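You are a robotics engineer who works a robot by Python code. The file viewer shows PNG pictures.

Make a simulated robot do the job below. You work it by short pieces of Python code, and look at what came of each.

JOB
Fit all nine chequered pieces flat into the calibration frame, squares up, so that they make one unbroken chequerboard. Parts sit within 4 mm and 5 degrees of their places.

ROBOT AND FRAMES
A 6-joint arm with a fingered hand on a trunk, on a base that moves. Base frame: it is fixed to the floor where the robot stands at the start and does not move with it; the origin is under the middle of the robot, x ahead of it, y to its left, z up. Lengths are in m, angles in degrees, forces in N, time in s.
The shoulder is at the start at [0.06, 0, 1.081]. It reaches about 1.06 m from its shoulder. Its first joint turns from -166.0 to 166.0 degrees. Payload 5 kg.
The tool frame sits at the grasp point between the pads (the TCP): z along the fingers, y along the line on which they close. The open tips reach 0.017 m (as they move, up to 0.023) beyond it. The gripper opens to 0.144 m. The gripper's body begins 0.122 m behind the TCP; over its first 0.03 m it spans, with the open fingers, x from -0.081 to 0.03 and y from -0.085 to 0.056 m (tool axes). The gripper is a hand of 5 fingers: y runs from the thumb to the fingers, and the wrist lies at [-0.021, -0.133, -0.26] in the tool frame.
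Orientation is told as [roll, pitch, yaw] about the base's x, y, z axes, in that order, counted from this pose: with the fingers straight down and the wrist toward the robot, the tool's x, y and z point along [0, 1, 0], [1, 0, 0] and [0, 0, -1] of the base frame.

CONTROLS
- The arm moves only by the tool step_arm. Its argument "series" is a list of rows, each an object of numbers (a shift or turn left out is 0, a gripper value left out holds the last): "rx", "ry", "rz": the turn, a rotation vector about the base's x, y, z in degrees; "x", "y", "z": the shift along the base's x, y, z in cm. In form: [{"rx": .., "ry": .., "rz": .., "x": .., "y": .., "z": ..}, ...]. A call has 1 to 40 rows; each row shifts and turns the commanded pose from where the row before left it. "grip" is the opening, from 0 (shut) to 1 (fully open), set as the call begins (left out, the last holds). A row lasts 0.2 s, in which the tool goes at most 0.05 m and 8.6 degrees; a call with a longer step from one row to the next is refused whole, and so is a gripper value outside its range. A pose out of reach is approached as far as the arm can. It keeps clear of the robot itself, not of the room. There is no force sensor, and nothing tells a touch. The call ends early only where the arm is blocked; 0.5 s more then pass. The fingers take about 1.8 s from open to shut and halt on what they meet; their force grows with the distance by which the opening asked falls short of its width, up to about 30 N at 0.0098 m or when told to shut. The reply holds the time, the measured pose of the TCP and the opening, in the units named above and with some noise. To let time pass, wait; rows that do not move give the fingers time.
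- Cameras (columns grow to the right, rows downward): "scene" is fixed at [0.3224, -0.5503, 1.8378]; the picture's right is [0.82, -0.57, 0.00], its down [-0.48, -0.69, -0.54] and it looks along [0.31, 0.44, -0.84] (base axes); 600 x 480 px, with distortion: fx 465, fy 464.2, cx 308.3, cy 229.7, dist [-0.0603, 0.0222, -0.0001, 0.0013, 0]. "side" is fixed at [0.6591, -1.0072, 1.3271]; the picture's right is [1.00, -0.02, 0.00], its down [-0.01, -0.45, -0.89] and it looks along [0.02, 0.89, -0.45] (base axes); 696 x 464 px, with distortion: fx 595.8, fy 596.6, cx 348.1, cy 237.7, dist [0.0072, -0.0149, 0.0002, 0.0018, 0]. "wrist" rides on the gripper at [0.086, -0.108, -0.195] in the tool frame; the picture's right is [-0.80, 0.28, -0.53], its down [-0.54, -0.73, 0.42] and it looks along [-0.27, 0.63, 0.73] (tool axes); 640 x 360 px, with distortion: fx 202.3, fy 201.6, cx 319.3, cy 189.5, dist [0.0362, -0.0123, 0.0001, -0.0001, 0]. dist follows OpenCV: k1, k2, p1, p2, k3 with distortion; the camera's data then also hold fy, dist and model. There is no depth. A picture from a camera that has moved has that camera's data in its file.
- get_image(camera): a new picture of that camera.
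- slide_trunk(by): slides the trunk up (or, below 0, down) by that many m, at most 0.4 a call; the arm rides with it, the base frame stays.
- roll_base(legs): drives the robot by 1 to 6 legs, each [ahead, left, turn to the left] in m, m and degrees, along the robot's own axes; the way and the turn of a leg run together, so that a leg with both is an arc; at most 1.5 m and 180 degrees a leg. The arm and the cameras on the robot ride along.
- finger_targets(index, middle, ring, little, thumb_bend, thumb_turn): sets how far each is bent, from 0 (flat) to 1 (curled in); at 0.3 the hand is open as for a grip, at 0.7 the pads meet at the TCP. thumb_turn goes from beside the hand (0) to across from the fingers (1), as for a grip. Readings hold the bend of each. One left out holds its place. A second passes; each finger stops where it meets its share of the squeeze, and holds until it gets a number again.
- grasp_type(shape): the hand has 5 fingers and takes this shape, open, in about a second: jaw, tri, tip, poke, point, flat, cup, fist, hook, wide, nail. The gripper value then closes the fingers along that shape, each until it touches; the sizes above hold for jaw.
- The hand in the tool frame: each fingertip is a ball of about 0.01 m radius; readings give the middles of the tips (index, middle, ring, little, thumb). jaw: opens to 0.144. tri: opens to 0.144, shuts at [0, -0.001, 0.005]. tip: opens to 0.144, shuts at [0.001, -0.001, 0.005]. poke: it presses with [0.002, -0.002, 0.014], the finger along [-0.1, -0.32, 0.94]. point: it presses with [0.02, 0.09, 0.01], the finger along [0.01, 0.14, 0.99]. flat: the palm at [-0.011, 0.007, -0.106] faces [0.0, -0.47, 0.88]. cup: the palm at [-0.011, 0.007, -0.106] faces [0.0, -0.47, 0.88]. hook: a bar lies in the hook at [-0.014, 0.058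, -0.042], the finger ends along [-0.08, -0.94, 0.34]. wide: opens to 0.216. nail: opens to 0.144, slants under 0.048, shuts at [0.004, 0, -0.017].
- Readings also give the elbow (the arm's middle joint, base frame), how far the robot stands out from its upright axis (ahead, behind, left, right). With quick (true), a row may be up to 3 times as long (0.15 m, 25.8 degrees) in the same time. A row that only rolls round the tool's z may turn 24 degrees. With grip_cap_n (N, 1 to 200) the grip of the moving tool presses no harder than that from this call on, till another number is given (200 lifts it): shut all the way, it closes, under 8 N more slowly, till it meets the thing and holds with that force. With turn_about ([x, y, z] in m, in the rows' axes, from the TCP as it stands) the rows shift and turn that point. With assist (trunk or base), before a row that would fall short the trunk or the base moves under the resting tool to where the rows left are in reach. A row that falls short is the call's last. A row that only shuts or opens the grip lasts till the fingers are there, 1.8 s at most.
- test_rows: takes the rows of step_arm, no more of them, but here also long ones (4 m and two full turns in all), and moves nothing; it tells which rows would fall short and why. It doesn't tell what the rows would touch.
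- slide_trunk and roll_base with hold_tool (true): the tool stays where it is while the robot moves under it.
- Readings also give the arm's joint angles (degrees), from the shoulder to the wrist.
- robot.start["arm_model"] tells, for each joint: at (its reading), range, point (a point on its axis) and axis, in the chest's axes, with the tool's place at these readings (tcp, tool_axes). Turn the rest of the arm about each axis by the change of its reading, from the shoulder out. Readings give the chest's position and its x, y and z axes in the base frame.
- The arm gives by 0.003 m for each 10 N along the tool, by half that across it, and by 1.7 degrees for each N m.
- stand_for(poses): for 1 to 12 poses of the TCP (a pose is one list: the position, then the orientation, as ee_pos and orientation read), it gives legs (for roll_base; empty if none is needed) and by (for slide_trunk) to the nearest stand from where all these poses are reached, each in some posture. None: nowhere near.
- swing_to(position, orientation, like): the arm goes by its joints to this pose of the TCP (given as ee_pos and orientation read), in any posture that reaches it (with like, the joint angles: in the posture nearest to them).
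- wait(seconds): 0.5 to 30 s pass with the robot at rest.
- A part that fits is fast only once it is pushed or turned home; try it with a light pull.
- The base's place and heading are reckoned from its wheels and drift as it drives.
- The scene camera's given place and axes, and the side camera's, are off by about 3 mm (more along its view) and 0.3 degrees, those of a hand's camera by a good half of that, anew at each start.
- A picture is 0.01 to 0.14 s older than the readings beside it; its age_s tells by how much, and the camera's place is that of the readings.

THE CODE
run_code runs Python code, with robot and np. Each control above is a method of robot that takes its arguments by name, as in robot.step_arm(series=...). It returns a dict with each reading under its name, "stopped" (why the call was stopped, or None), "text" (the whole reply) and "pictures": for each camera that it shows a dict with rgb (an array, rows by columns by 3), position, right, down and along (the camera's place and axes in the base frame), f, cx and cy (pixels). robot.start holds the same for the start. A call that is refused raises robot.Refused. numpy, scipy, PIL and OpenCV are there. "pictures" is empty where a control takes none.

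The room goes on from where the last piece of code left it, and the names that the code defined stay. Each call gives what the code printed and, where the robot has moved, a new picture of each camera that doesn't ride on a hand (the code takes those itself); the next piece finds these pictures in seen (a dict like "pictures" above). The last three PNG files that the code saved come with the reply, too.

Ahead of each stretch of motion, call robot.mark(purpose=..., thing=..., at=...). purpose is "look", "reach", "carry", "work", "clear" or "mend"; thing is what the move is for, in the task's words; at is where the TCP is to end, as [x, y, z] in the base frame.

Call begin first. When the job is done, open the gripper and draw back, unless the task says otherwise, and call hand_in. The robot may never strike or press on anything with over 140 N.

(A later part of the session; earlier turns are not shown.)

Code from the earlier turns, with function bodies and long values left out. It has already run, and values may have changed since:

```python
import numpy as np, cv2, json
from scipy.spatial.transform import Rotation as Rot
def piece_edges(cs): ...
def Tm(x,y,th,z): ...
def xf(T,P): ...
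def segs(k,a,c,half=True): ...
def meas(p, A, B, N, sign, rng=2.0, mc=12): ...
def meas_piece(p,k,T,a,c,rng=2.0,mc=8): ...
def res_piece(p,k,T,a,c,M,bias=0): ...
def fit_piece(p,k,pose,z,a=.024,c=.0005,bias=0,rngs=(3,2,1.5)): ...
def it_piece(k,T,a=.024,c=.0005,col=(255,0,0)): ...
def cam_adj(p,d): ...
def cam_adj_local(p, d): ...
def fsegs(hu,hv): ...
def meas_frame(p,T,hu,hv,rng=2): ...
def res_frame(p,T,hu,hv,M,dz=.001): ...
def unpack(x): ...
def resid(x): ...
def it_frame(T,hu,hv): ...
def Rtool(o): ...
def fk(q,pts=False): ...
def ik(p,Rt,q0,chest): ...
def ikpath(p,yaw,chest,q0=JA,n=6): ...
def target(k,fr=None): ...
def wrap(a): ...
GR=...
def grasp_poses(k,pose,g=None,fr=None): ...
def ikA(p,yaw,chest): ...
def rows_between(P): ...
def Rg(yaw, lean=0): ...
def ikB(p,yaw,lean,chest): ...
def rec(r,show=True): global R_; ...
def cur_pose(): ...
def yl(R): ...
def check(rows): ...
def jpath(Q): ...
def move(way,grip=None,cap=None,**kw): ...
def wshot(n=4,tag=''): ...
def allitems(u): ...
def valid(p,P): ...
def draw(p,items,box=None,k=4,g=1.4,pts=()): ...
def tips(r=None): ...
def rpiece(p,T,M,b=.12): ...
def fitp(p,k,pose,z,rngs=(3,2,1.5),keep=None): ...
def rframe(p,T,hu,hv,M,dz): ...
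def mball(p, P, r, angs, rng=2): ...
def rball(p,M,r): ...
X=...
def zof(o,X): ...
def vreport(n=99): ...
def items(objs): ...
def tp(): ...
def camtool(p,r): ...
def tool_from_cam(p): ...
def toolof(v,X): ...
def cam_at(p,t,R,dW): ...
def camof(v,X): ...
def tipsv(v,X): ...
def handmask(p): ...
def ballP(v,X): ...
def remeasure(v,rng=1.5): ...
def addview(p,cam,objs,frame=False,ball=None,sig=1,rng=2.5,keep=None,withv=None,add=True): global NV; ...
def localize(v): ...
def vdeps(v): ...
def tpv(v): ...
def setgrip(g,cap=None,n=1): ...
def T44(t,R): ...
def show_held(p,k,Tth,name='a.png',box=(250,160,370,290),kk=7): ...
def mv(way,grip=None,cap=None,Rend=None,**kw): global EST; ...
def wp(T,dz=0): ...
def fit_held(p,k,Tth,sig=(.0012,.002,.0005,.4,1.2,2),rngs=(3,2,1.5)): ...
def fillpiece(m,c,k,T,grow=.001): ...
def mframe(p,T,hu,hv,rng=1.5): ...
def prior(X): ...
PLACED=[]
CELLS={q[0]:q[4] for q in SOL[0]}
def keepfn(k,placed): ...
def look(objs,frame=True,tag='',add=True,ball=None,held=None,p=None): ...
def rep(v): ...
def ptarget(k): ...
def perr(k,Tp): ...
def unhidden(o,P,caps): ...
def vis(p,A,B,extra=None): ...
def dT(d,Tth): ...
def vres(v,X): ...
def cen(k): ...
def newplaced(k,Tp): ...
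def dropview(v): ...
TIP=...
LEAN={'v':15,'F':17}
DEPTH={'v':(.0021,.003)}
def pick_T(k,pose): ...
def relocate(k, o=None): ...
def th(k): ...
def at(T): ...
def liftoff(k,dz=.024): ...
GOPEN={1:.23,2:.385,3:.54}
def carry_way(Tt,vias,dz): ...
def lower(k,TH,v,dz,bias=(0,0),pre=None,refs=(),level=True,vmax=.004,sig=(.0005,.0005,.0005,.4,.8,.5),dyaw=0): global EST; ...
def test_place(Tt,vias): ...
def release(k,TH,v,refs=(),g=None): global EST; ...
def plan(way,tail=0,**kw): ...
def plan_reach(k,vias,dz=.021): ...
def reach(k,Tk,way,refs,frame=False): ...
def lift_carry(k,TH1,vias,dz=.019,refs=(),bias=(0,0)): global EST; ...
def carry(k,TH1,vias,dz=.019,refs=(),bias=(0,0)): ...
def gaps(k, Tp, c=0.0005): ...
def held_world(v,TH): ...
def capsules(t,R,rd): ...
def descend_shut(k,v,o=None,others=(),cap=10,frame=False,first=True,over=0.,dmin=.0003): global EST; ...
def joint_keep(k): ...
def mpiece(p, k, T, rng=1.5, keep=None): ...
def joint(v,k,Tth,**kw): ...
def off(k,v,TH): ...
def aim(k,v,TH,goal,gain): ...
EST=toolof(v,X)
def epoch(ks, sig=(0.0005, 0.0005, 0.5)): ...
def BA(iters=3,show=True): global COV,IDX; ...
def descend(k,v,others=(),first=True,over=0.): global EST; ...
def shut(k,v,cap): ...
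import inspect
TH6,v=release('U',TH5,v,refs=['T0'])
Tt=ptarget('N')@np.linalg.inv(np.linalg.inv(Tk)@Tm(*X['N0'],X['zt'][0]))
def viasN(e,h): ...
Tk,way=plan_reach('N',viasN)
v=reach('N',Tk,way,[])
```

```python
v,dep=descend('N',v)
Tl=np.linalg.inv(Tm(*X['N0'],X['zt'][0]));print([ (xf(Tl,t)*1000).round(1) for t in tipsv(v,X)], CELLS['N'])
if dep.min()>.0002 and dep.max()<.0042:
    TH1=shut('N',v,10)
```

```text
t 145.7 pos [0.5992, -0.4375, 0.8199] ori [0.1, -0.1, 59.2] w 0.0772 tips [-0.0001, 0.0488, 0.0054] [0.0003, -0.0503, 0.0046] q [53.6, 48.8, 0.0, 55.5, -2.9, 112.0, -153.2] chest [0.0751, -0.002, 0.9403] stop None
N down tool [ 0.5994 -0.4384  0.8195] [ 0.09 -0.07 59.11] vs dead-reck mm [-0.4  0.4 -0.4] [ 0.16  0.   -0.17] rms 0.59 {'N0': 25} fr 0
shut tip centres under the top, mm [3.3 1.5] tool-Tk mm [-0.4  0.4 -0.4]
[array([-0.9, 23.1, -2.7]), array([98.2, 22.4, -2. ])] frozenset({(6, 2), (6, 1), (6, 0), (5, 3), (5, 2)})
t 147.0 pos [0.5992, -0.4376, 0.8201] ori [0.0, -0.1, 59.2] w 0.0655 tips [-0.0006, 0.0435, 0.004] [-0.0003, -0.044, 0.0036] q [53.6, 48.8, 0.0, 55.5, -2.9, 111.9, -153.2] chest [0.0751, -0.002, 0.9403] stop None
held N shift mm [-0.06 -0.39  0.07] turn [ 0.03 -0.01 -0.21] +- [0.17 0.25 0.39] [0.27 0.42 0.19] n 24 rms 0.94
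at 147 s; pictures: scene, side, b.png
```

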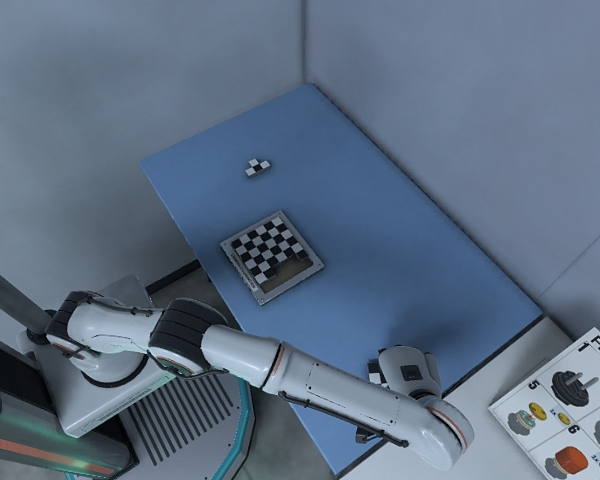

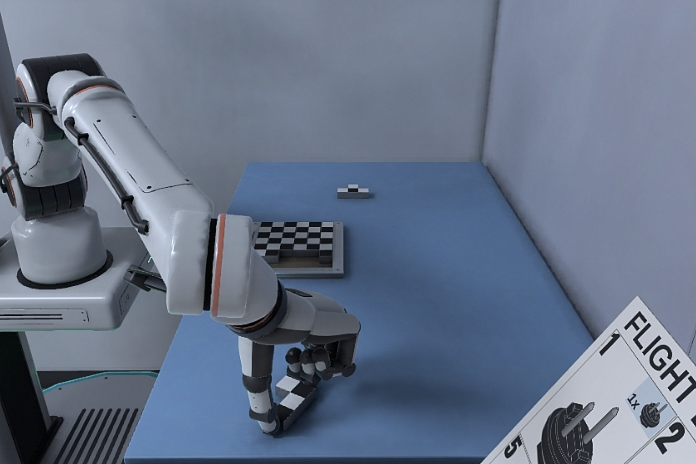

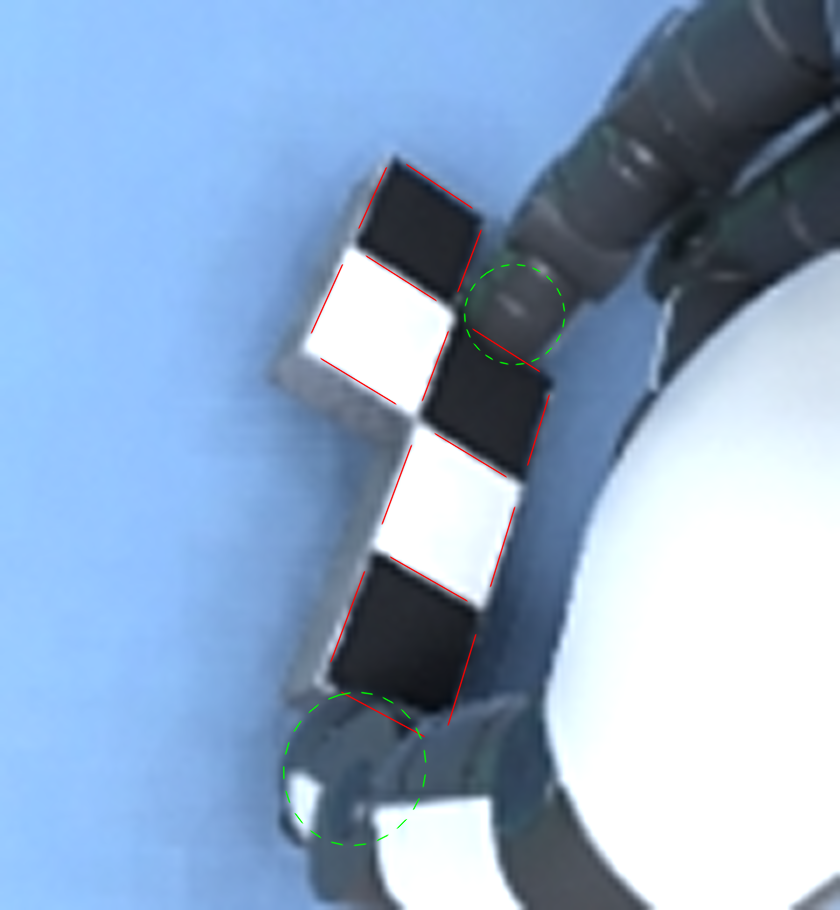

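```python
def viasC(h):
    e=np.array(wp(T44(*EST)));h=np.array(h)
    m=e+(h-e)*.15;m[2]=.868;n=e+(h-e)*.88;n[2]=.872
    return [list(m),list(n)]
TH2,v=lift_carry('N',TH1,viasC,dz=.0185,refs=['T0'],bias=(.001,-.0012))
if TH2 is not None:
    print(off('N',v,TH2)*1000);gaps('N',held_world(v,TH2));print(tipsv(v,X))
```

```text
t 148.2 pos [0.5998, -0.4393, 0.841] ori [0.0, -0.1, 59.2] w 0.0652 tips [-0.0006, 0.0435, 0.004] [-0.0003, -0.044, 0.0036] q [53.6, 48.2, 0.0, 53.4, -4.5, 115.1, -153.4] chest [0.0751, -0.002, 0.9403] stop None
held N shift mm [-0.04 -0.11 -0.09] turn [ 0.2  0.1 -0. ] +- [0.21 0.32 0.51] [0.34 0.43 0.19] n 24 rms 0.67
t 151.7 pos [0.5412, -0.0846, 0.8438] ori [0.0, 0.0, -0.7] w 0.064 tips [-0.0006, 0.0435, 0.004] [-0.0002, -0.0444, 0.0051] q [21.1, -18.8, 0.0, 140.7, 21.5, 29.8, -50.8] chest [0.0744, -0.0001, 0.9391] stop None
N over tool [ 0.5409 -0.0846  0.844 ] [ 0.07  0.01 -0.66] vs dead-reck mm [ 0.3 -0.5  1. ] [-0.03  0.12  0.28] rms 0.73 {'Pf': 16, 'vf': 8, 'Lf': 10, 'Vf': 8, 'Ff': 16, 'Yf': 18, 'Uf': 14, '#': 4, 'T0': 15} fr 0
in hand [ 0.34 -0.3  -0.02] [-0.13  0.25  0.48] edges {'S': 0, 'D': (16, np.float64(0.1))} wrist 23 sd [0.1  0.1  0.13 0.38 0.22 0.17]
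N over tool [ 0.5408 -0.0846  0.8441] [ 0.07  0.02 -0.67] vs dead-reck mm [ 0.3 -0.5  1. ] [-0.03  0.12  0.27] rms 0.73 {'Pf': 16, 'vf': 8, 'Lf': 10, 'Vf': 8, 'Ff': 16, 'Yf': 18, 'Uf': 14, '#': 4, 'T0': 15} fr 0
N piece - place: mm [ 1.   -1.41 19.52] deg [ 0.22 -0.01 -0.21]
[ 1.0011 -1.4095 19.5207]
gaps {'+y F': 1.4, '+y P': 2.9, '-x P': 2.5, '-x rim': 1.9, '-y rim': -0.4}
[array([ 0.5843, -0.0857,  0.84  ]), array([ 0.4964, -0.0843,  0.839 ])]
at 152 s; pictures: scene, side, a.png
```

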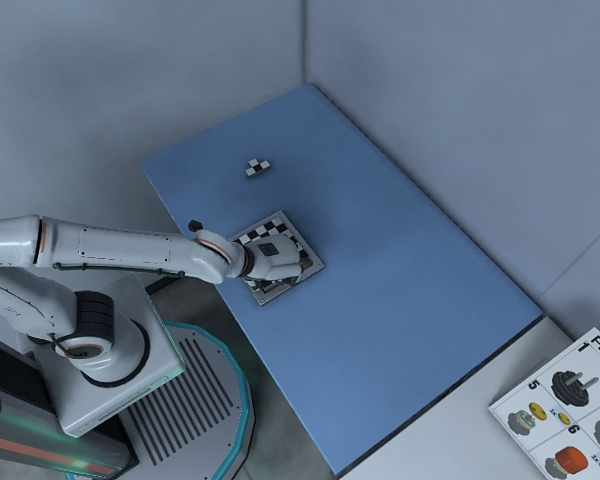

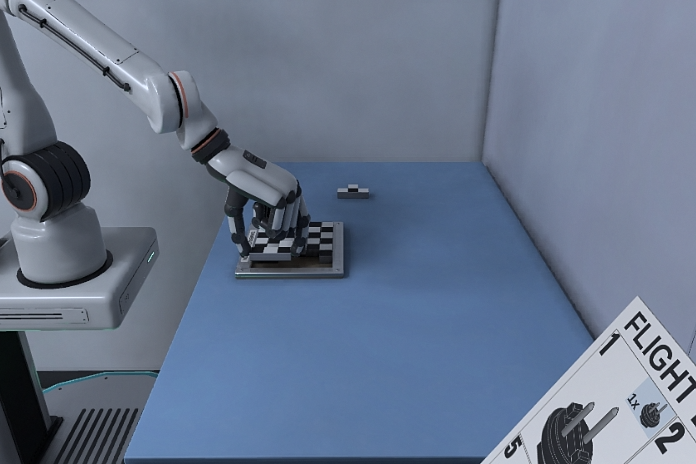

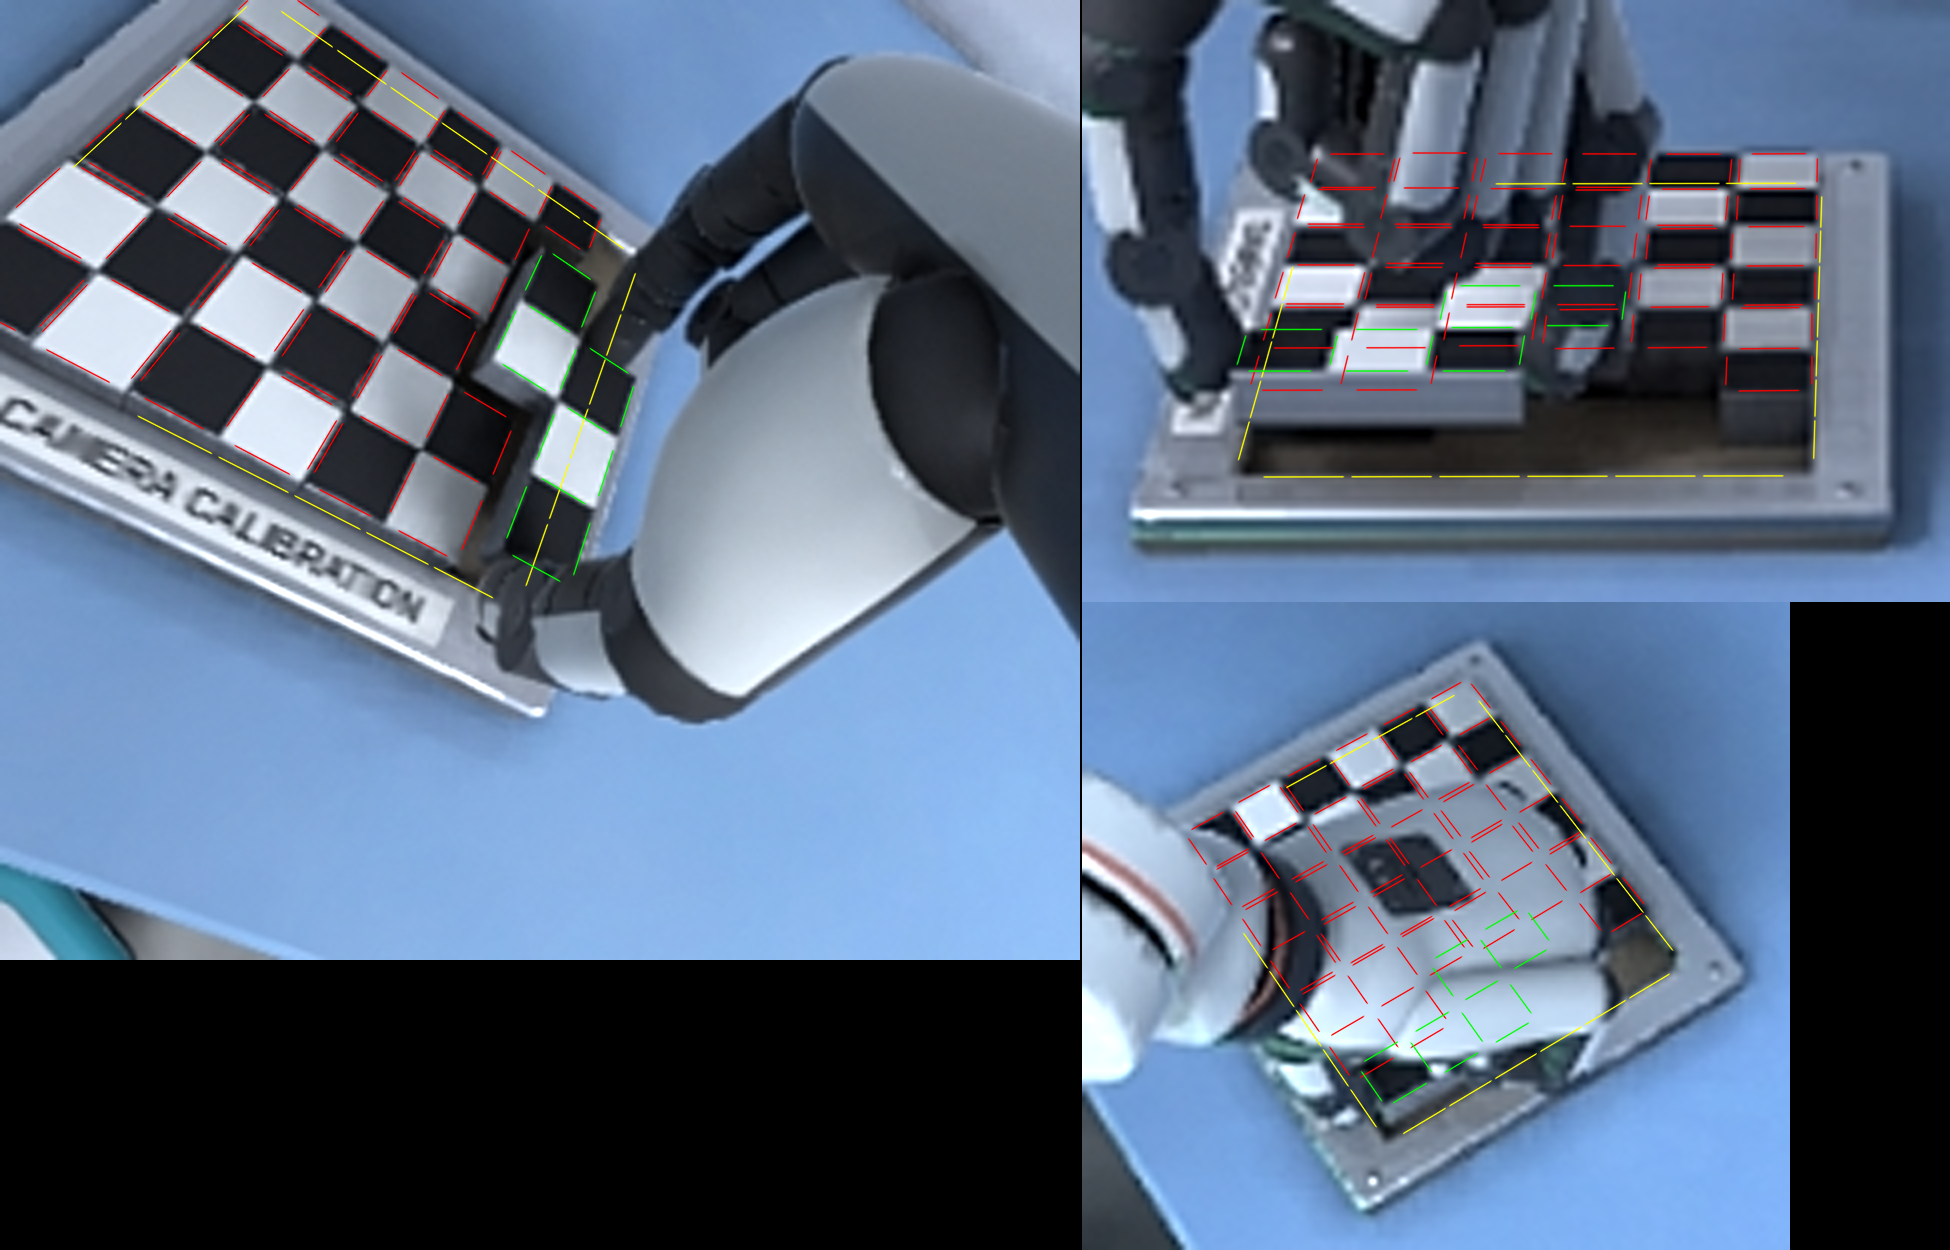

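```python
def lower2(k,TH,v,pts,refs=(),level=True,vmax=.004,sig=(.0005,.0005,.0005,.4,.8,.5),dyaw=0):
    global EST
    EST=toolof(v,X);Tg=ptarget(k);c=xf(Tg,cen(k));Rg_=Rot.from_euler('z',dyaw,degrees=True).as_matrix()@Tg[:3,:3]
    e=Rot.from_matrix(Rg_@(EST[1]@TH[:3,:3]).T).as_rotvec()
    if not level: e[:2]=0
    Rn=Rot.from_rotvec(e*[.7,.7,.9]).as_matrix()@EST[1]
    Ts=[T44(c+np.array(p)/1000-Rn@xf(TH,cen(k)),Rn) for p in pts]
    robot.mark(purpose='carry',thing=th(k),at=at(Ts[-1]))
    mv([wp(T) for T in Ts],Rend=Rn,vmax=vmax,nmin=2)
    p=wshot(3,k+' low');v=look(PLACED+['#']+list(refs),held=(k,TH),p=p)
    TH=joint(v,k,TH,sig=sig);gaps(k,held_world(v,TH));print('tips',tipsv(v,X));return TH,v
TH3,v=lower2('N',TH2,v,[(.9,-1.3,13),(.1,.1,6.8)],refs=['T0'],vmax=.003)
```

```text
t 153.1 pos [0.5406, -0.0832, 0.8309] ori [0.1, 0.0, -0.7] w 0.064 tips [-0.0006, 0.0435, 0.004] [-0.0002, -0.0444, 0.0051] q [20.8, -17.8, 0.0, 141.9, 24.2, 27.4, -52.2] chest [0.0744, -0.0001, 0.9391] stop None
N low tool [ 0.5405 -0.0831  0.8311] [ 0.12 -0.06 -0.74] vs dead-reck mm [ 0.5  0.  -0.3] [ 0.21 -0.08 -0.26] rms 0.7 {'Pf': 11, 'vf': 8, 'Lf': 10, 'Vf': 8, 'Ff': 16, 'Yf': 18, 'Uf': 14, '#': 4, 'T0': 5} fr 0
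in hand [-0.02 -0.11 -0.19] [-0.17 -0.53 -0.13] edges {'S': 0, 'D': (17, np.float64(0.06))} wrist 24 sd [0.11 0.11 0.12 0.37 0.22 0.19]
N low tool [ 0.5405 -0.0831  0.8311] [ 0.12 -0.05 -0.74] vs dead-reck mm [ 0.5  0.  -0.2] [ 0.21 -0.07 -0.26] rms 0.71 {'Pf': 11, 'vf': 8, 'Lf': 10, 'Vf': 8, 'Ff': 16, 'Yf': 18, 'Uf': 14, '#': 4, 'T0': 5} fr 0
N piece - place: mm [0.5  0.12 6.75] deg [-0.26 -0.24 -0.16]
gaps {'+y F': 0.0, '+y P': 1.5, '-x P': 2.1, '-x rim': 1.5, '-y rim': 1.0}
tips [array([ 0.584 , -0.0843,  0.8272]), array([ 0.4961, -0.0827,  0.826 ])]
at 153 s; pictures: scene, side, a.png
```

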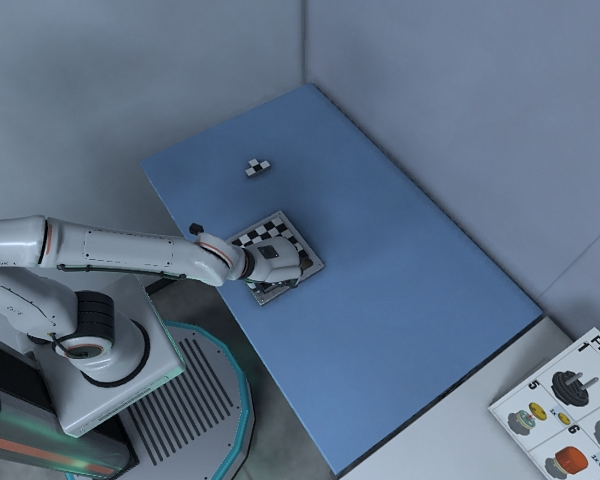

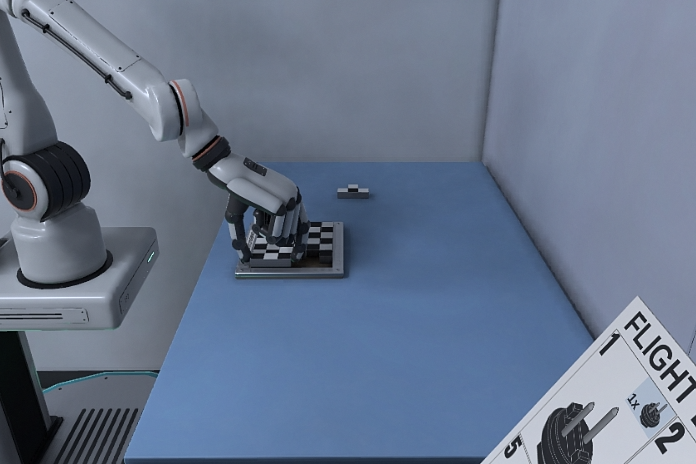

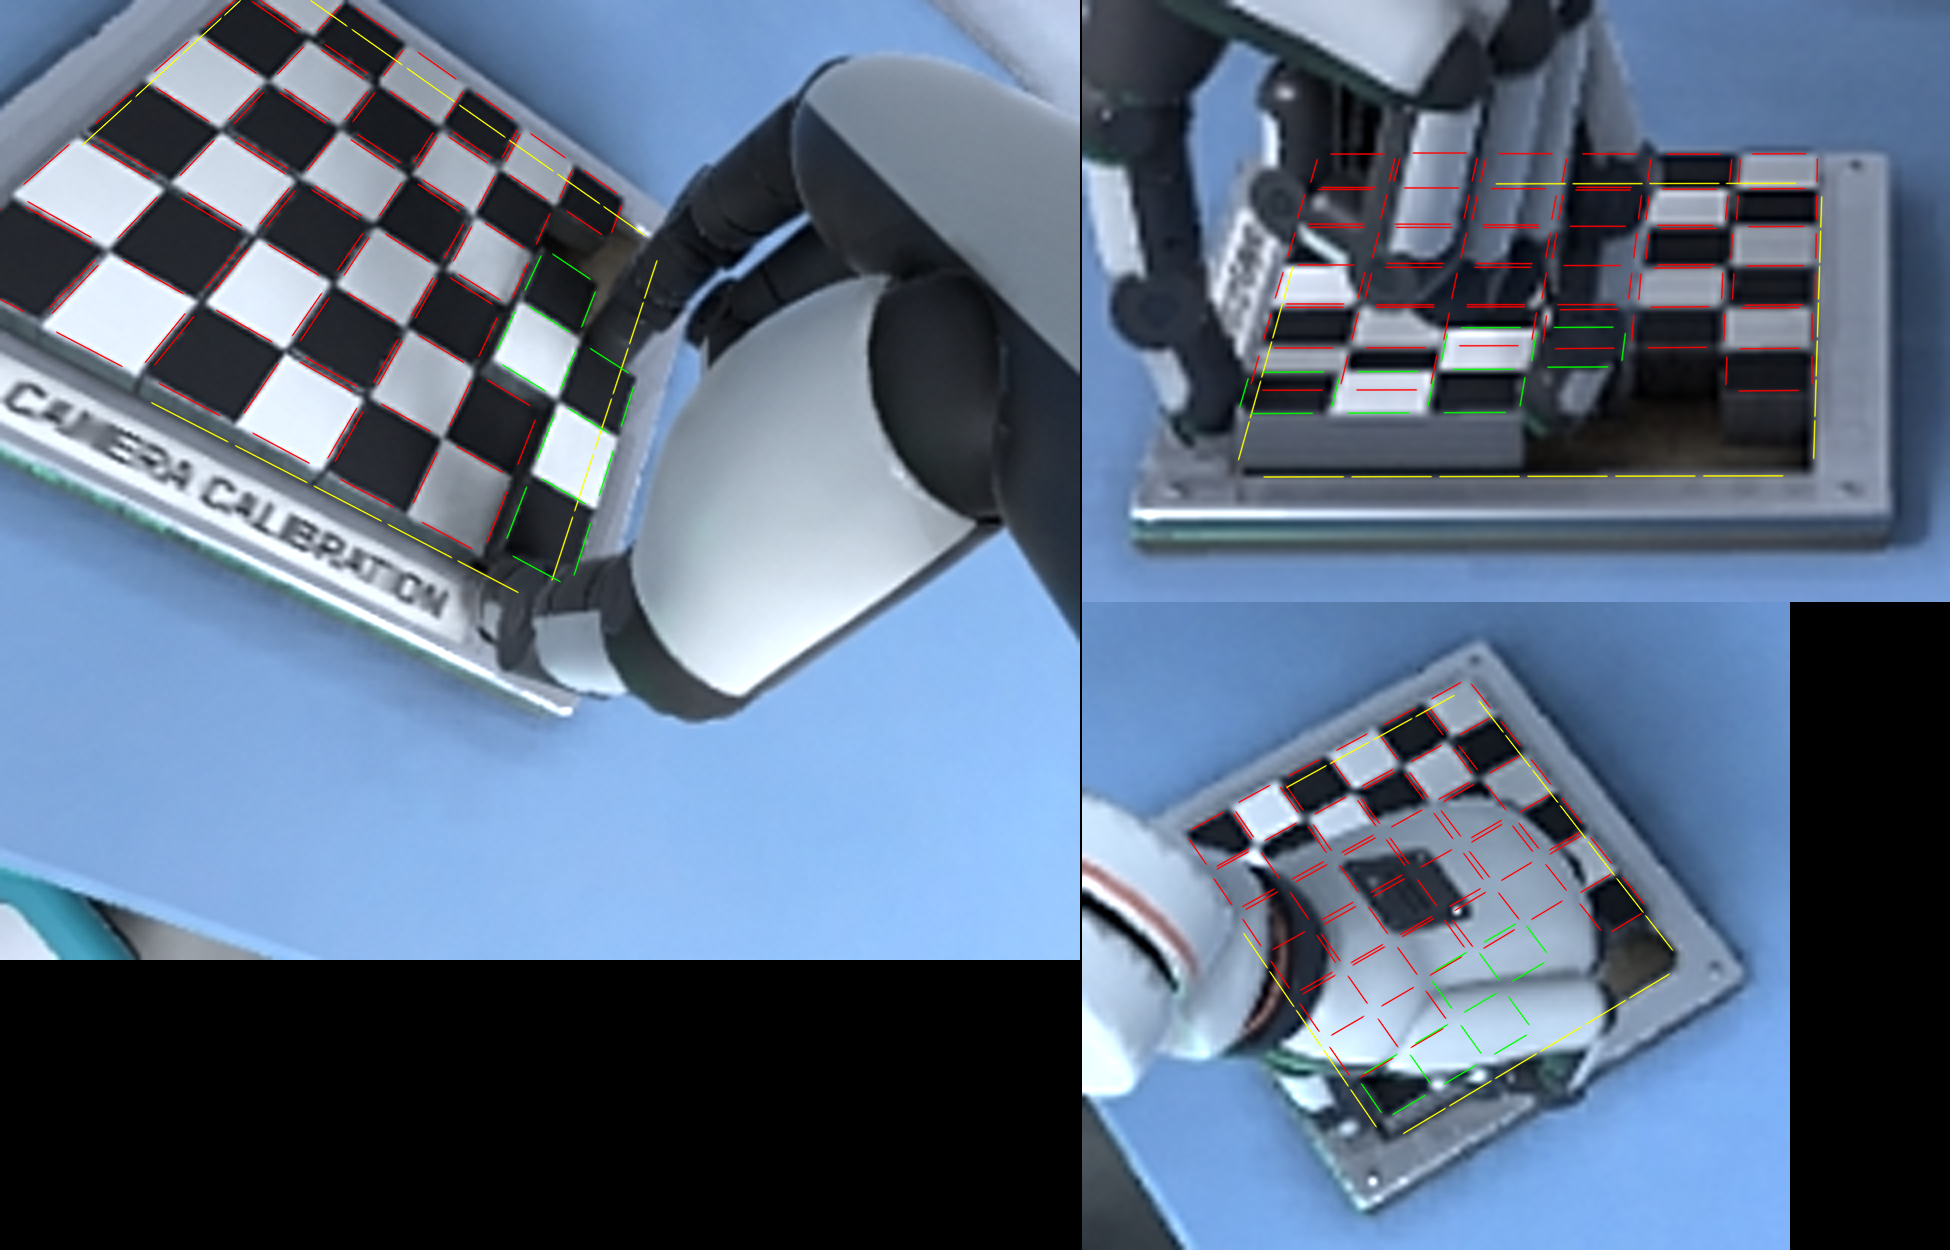

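```python
TH4,v=lower2('N',TH3,v,[(-.25,.5,4.4)],refs=['T0'],vmax=.0012)
```

```text
t 154.2 pos [0.5388, -0.084, 0.8303] ori [0.0, 0.0, -0.7] w 0.064 tips [-0.0006, 0.0435, 0.004] [-0.0002, -0.0444, 0.0051] q [20.8, -17.7, 0.0, 142.2, 24.6, 27.1, -52.5] chest [0.0744, -0.0001, 0.9392] stop None
N low tool [ 0.5396 -0.0832  0.829 ] [ 0.07 -0.09 -0.74] vs dead-reck mm [-0.1 -0.4  0.2] [-0.23 -0.2  -0.13] rms 0.69 {'Pf': 11, 'vf': 8, 'Lf': 10, 'Vf': 8, 'Ff': 16, 'Yf': 18, 'Uf': 14, '#': 4, 'T0': 2} fr 0
in hand [-0.02 -0.02 -0.09] [ 0.07 -0.15 -0.13] edges {'S': 0, 'D': (17, np.float64(0.07))} wrist 22 sd [0.11 0.11 0.13 0.37 0.22 0.2 ]
N low tool [ 0.5396 -0.0832  0.829 ] [ 0.08 -0.08 -0.74] vs dead-reck mm [-0.2 -0.4  0.3] [-0.23 -0.19 -0.14] rms 0.69 {'Pf': 11, 'vf': 8, 'Lf': 10, 'Vf': 8, 'Ff': 16, 'Yf': 18, 'Uf': 14, '#': 4, 'T0': 2} fr 0
N piece - place: mm [-0.41  0.08  4.72] deg [-0.45 -0.19 -0.02]
gaps {'+y F': 0.0, '+y P': 1.8, '-x P': 1.1, '-x rim': 0.6, '-y rim': 0.9}
tips [array([ 0.5831, -0.0843,  0.8251]), array([ 0.4952, -0.0828,  0.8239])]
at 154 s; pictures: scene, side, a.png
```

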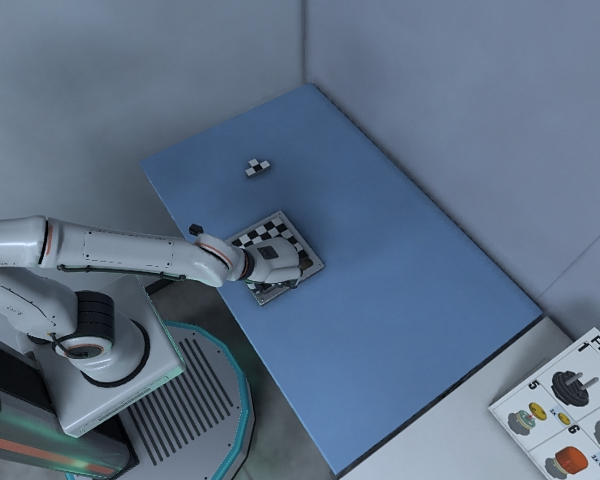

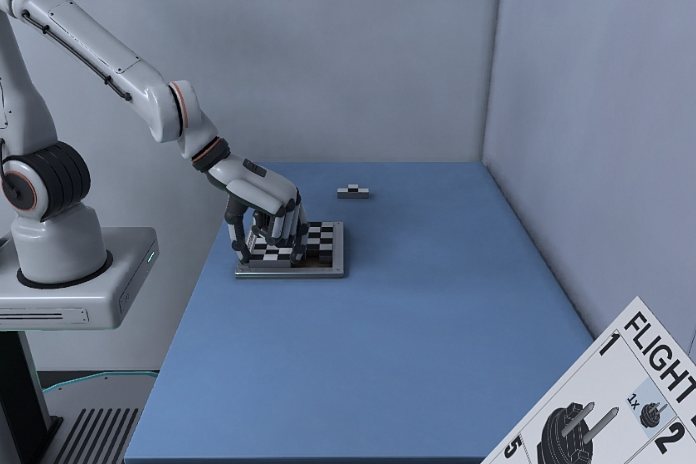

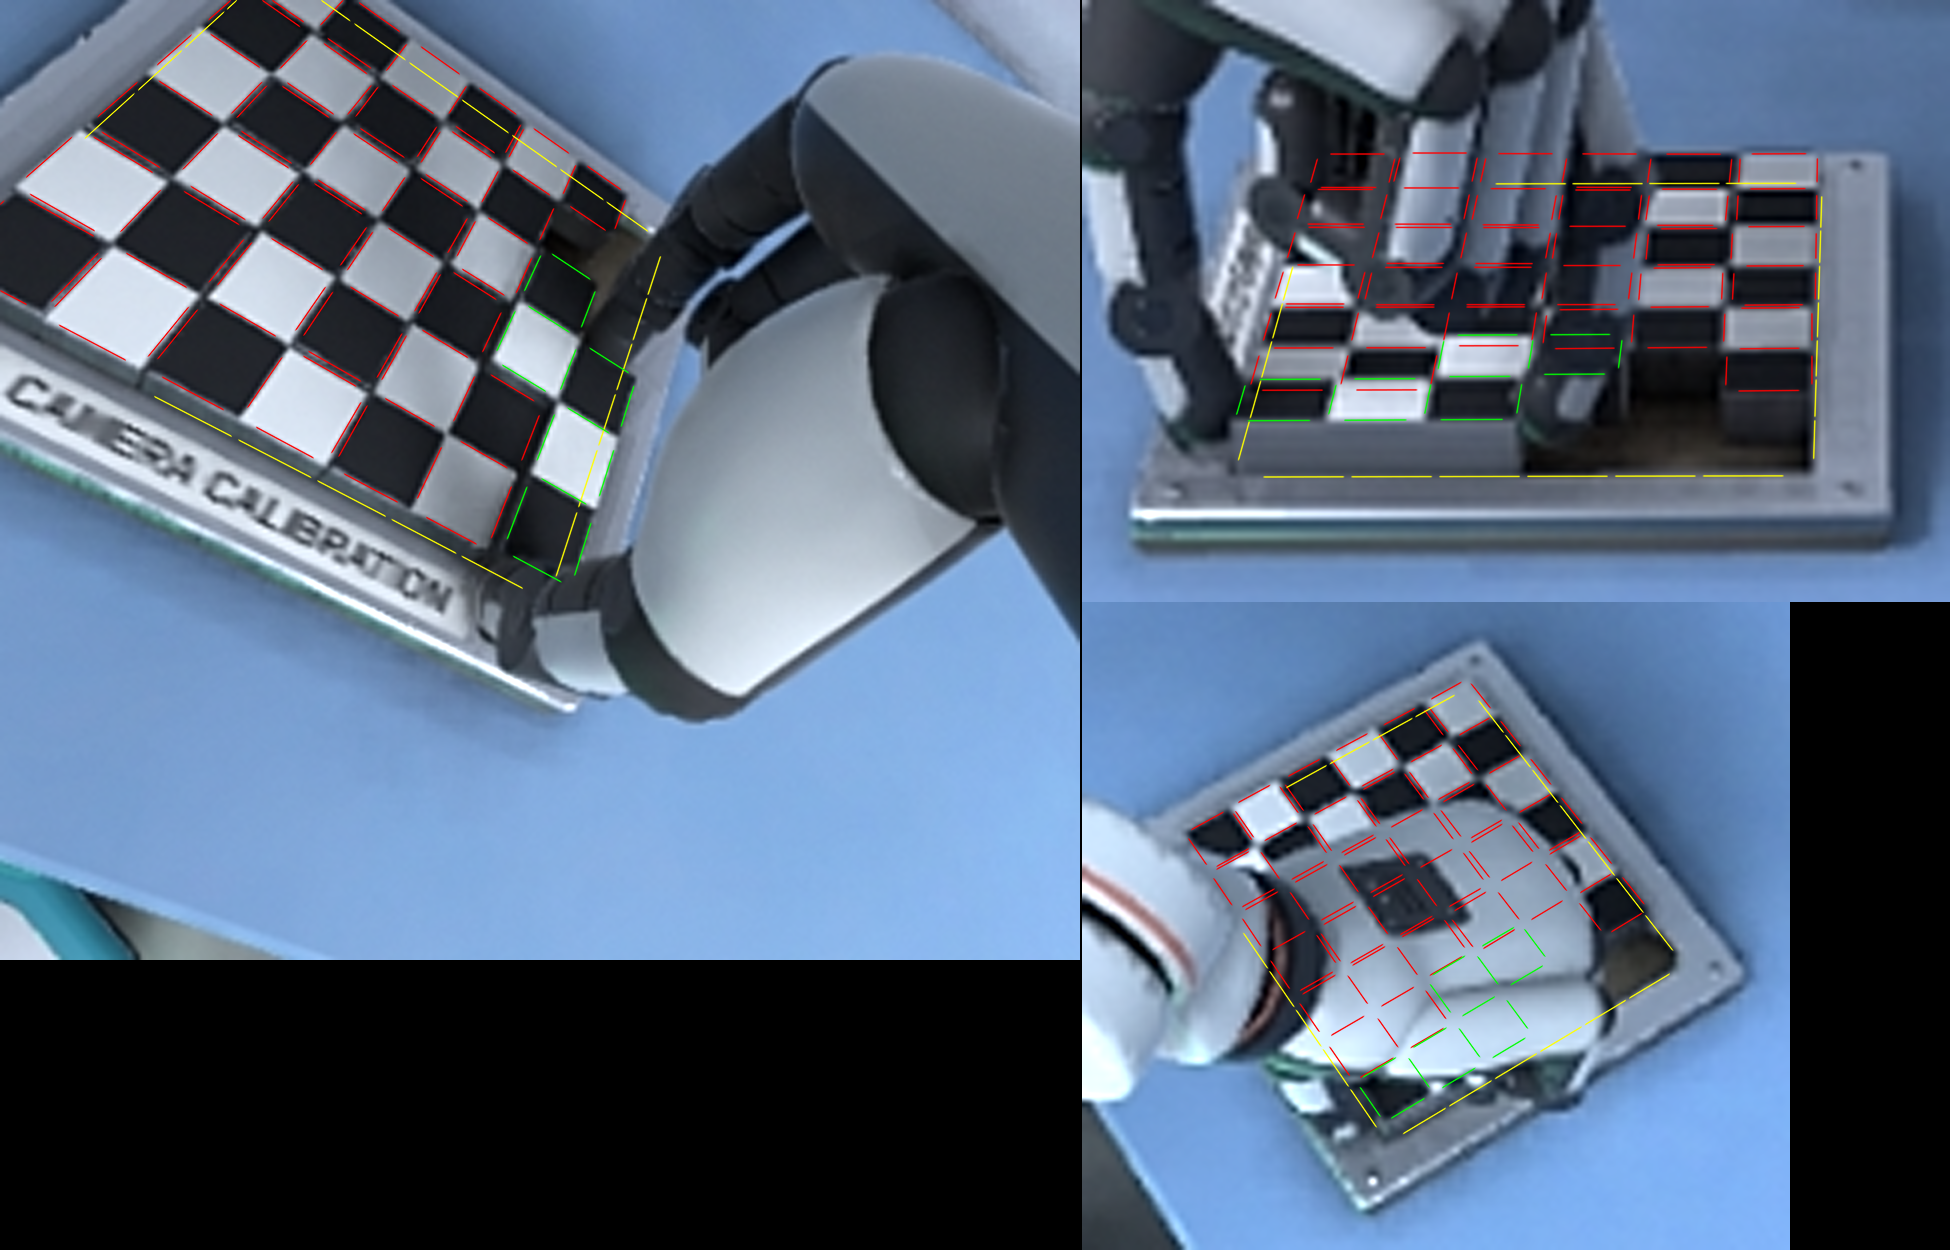

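```python
TH5,v=release('N',TH4,v,refs=['T0'])
gaps('N',held_world(v,TH5));print(tipsv(v,X))
```

```text
t 155.6 pos [0.5389, -0.0839, 0.8301] ori [0.1, 0.0, -0.7] w 0.076 tips [0.0001, 0.0473, 0.0055] [0.001, -0.0502, 0.0042] q [20.8, -17.7, 0.0, 142.2, 24.6, 27.1, -52.5] chest [0.0744, -0.0001, 0.9391] stop None
N open tool [ 0.5397 -0.083   0.8289] [ 0.07 -0.03 -0.75] vs dead-reck mm [ 0.1  0.2 -0.1] [-0.01  0.04 -0.01] rms 0.76 {'Pf': 10, 'vf': 8, 'Lf': 10, 'Vf': 8, 'Ff': 17, 'Yf': 18, 'Uf': 14, '#': 4, 'T0': 2} fr 0
in hand [ 0.21 -0.18 -0.07] [-0.01  0.53  0.35] edges {'S': 0, 'D': (19, np.float64(0.18))} wrist 19 sd [0.1  0.12 0.15 0.55 0.36 0.25]
N open tool [ 0.5397 -0.083   0.8289] [ 0.08 -0.02 -0.74] vs dead-reck mm [ 0.1  0.2 -0.1] [-0.    0.05 -0.  ] rms 0.76 {'Pf': 10, 'vf': 8, 'Lf': 10, 'Vf': 8, 'Ff': 17, 'Yf': 18, 'Uf': 14, '#': 4, 'T0': 2} fr 0
N piece - place: mm [-0.1   0.14  0.12] deg [ 0.54 -0.01 -0.35]
gaps {'+y F': -0.1, '+y P': 1.2, '-x P': 1.4, '-x rim': 0.8, '-y rim': 1.2}
[array([ 0.587 , -0.0835,  0.8234]), array([ 0.4895, -0.0813,  0.8247])]
at 156 s; pictures: scene, side, a.png
```

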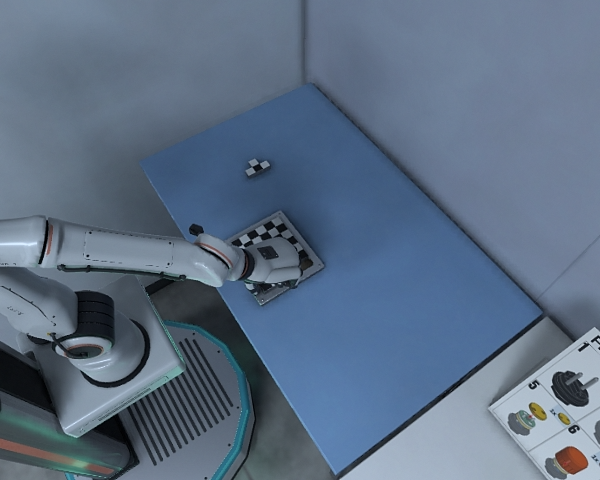

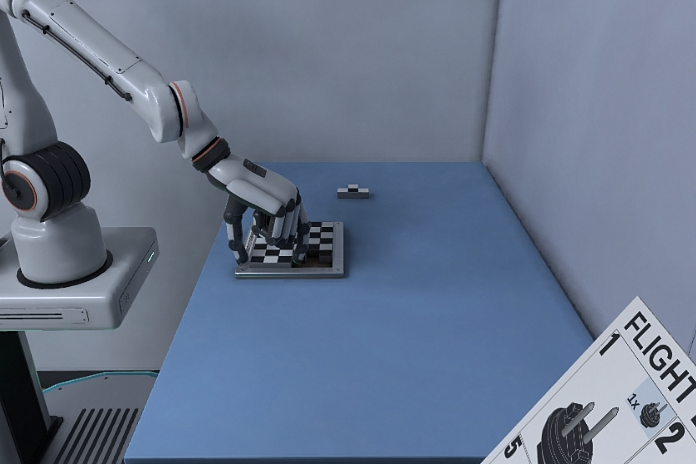

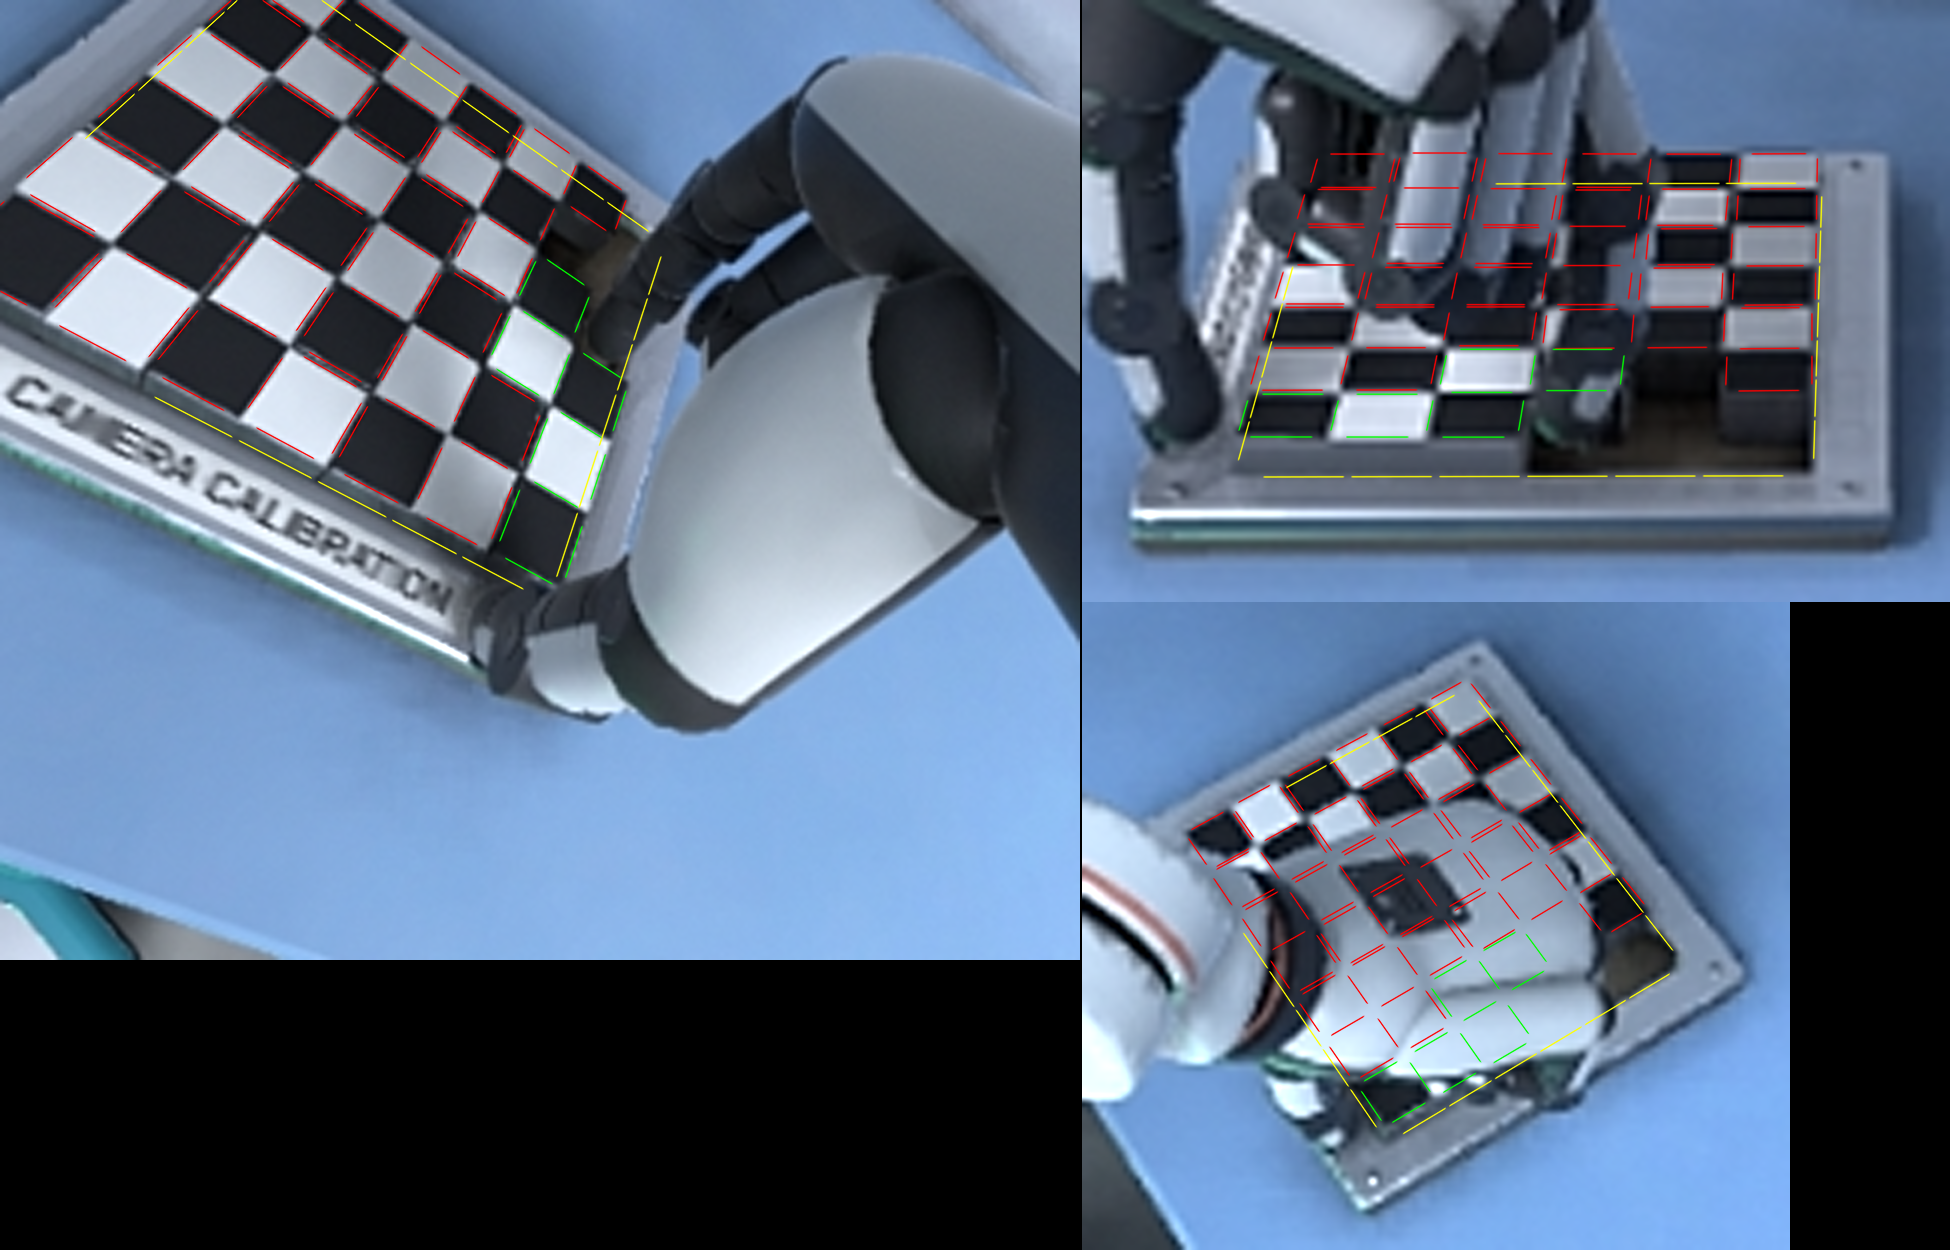

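```python
newplaced('N',T44(*EST)@TH5); PLACED.append('Nf')
Tt=ptarget('T');gaps('T',Tt)
print(TIP, X['T0'])
GR['T']=((5.5,4),2,90);DEPTH['T']=(.0008,.0016)
Tk=pick_T('T',X['T0']);print(np.round(wp(Tk),4))
Tt=ptarget('T')@np.linalg.inv(np.linalg.inv(Tk)@Tm(*X['T0'],X['zt'][0]));print(np.round(wp(Tt),4))
```

```text
gaps {'+x F': 1.6, '+x rim': 1.0, '+y F': 0.4, '+y N': 0.9, '-x N': 0.9, '-y rim': 1.0}
{1: ([0.0008, 0.0195, 0.0058], [0.0003, -0.021, 0.0045]), 2: ([0.0003, 0.031, 0.0057], [-0.0002, -0.0322, 0.0042]), 3: ([0, 0.0435, 0.006], [0.0003, -0.0434, 0.0041])} [  0.6925   0.2486 -91.9385]
[ 0.693   0.2609  0.8206 88.0615  0.    ]
[ 0.6113 -0.0725  0.8256 89.4413 -0.    ]
at 156 s; pictures: none, as the robot has not moved
```

```python
DEPTH['T']=(.0008,.0020)
liftoff('N',.026)
def viasT(e,h):
    e=np.array(e);h=np.array(h)
    m=e+(h-e)*.18;m[2]=.882;n=e+(h-e)*.9;n[2]=.876
    return [list(m),list(n)]
Tk,way=plan_reach('T',viasT)
Tt=ptarget('T')@np.linalg.inv(np.linalg.inv(Tk)@Tm(*X['T0'],X['zt'][0]))
ok=test_place(Tt,[way[0],way[1],wp(Tk),wp(Tk,.05),wp(Tt,.05)]);print(ok)
if ok[0]:
    epoch('FP')
    v=reach('T',Tk,way,[])
    gaps('T',ptarget('T'))
```

```text
t 156.7 pos [0.5397, -0.0846, 0.8549] ori [0.1, 0.0, -0.7] w 0.0748 tips [0.0001, 0.0473, 0.0055] [-0.0001, -0.0487, 0.0054] q [20.8, -20.1, 0.0, 140.2, 19.0, 31.6, -48.7] chest [0.0744, -0.0001, 0.9391] stop None
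T scene check [-0.0946  0.0885 -0.044 ] 26 0.07
[ 0.693   0.2609  0.8414 88.0615  0.    ] 16 (True, 'every row is in reach') jmin [ -12.  -20.   86.   19.   33. -115.    0.] jmax [ 20.  28. 139.  27.  75. -51.   0.] max step 7.0
(True, 'every row is in reach')
t 161.0 pos [0.6925, 0.2601, 0.8416] ori [0.2, -2.2, 88.2] w 0.0547 tips [-0.0003, 0.0375, 0.0056] [-0.0004, -0.0392, 0.0036] q [-11.4, 27.4, 0.0, 87.8, 23.5, 73.8, -117.7] chest [0.0755, 0.0005, 0.9405] stop None
T hover tool [0.6923 0.2611 0.8413] [ 0.14 -2.31 88.2 ] vs dead-reck mm [-0.6  0.2 -0.1] [-0.13  0.14  0.14] rms 0.54 {'T0': 18} fr 0
T hover tool [0.6923 0.2611 0.8413] [ 0.14 -2.31 88.2 ] vs dead-reck mm [-0.7  0.3 -0.1] [-0.13  0.14  0.15] rms 0.52 {'T0': 18} fr 0
zt,zb [0.8169] [0.8219] fr [  0.5758  -0.0125 -90.5542   0.8116]
P piece - place: mm [-0.54  0.79  0.  ] deg [ 0.    0.   -0.14]
v piece - place: mm [-0.91  0.5   0.  ] deg [ 0.    0.   -0.16]
L piece - place: mm [-0.43  0.05  0.  ] deg [ 0.    0.   -1.38]
V piece - place: mm [-0.36 -0.08  0.  ] deg [ 0.    0.   -0.38]
F piece - place: mm [ 0.38 -0.32  0.  ] deg [0.   0.   0.56]
Y piece - place: mm [ 0.7  -0.39  0.  ] deg [0.   0.   0.28]
U piece - place: mm [-0.2  -0.11  0.  ] deg [ 0.    0.   -0.61]
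N piece - place: mm [0.03 0.03 0.  ] deg [ 0.    0.   -0.42]
gaps {'+x F': 1.5, '+x rim': 1.0, '+y F': 0.5, '+y N': 0.7, '-x N': 0.8, '-y rim': 1.0}
at 161 s; pictures: scene, side, a.png
```

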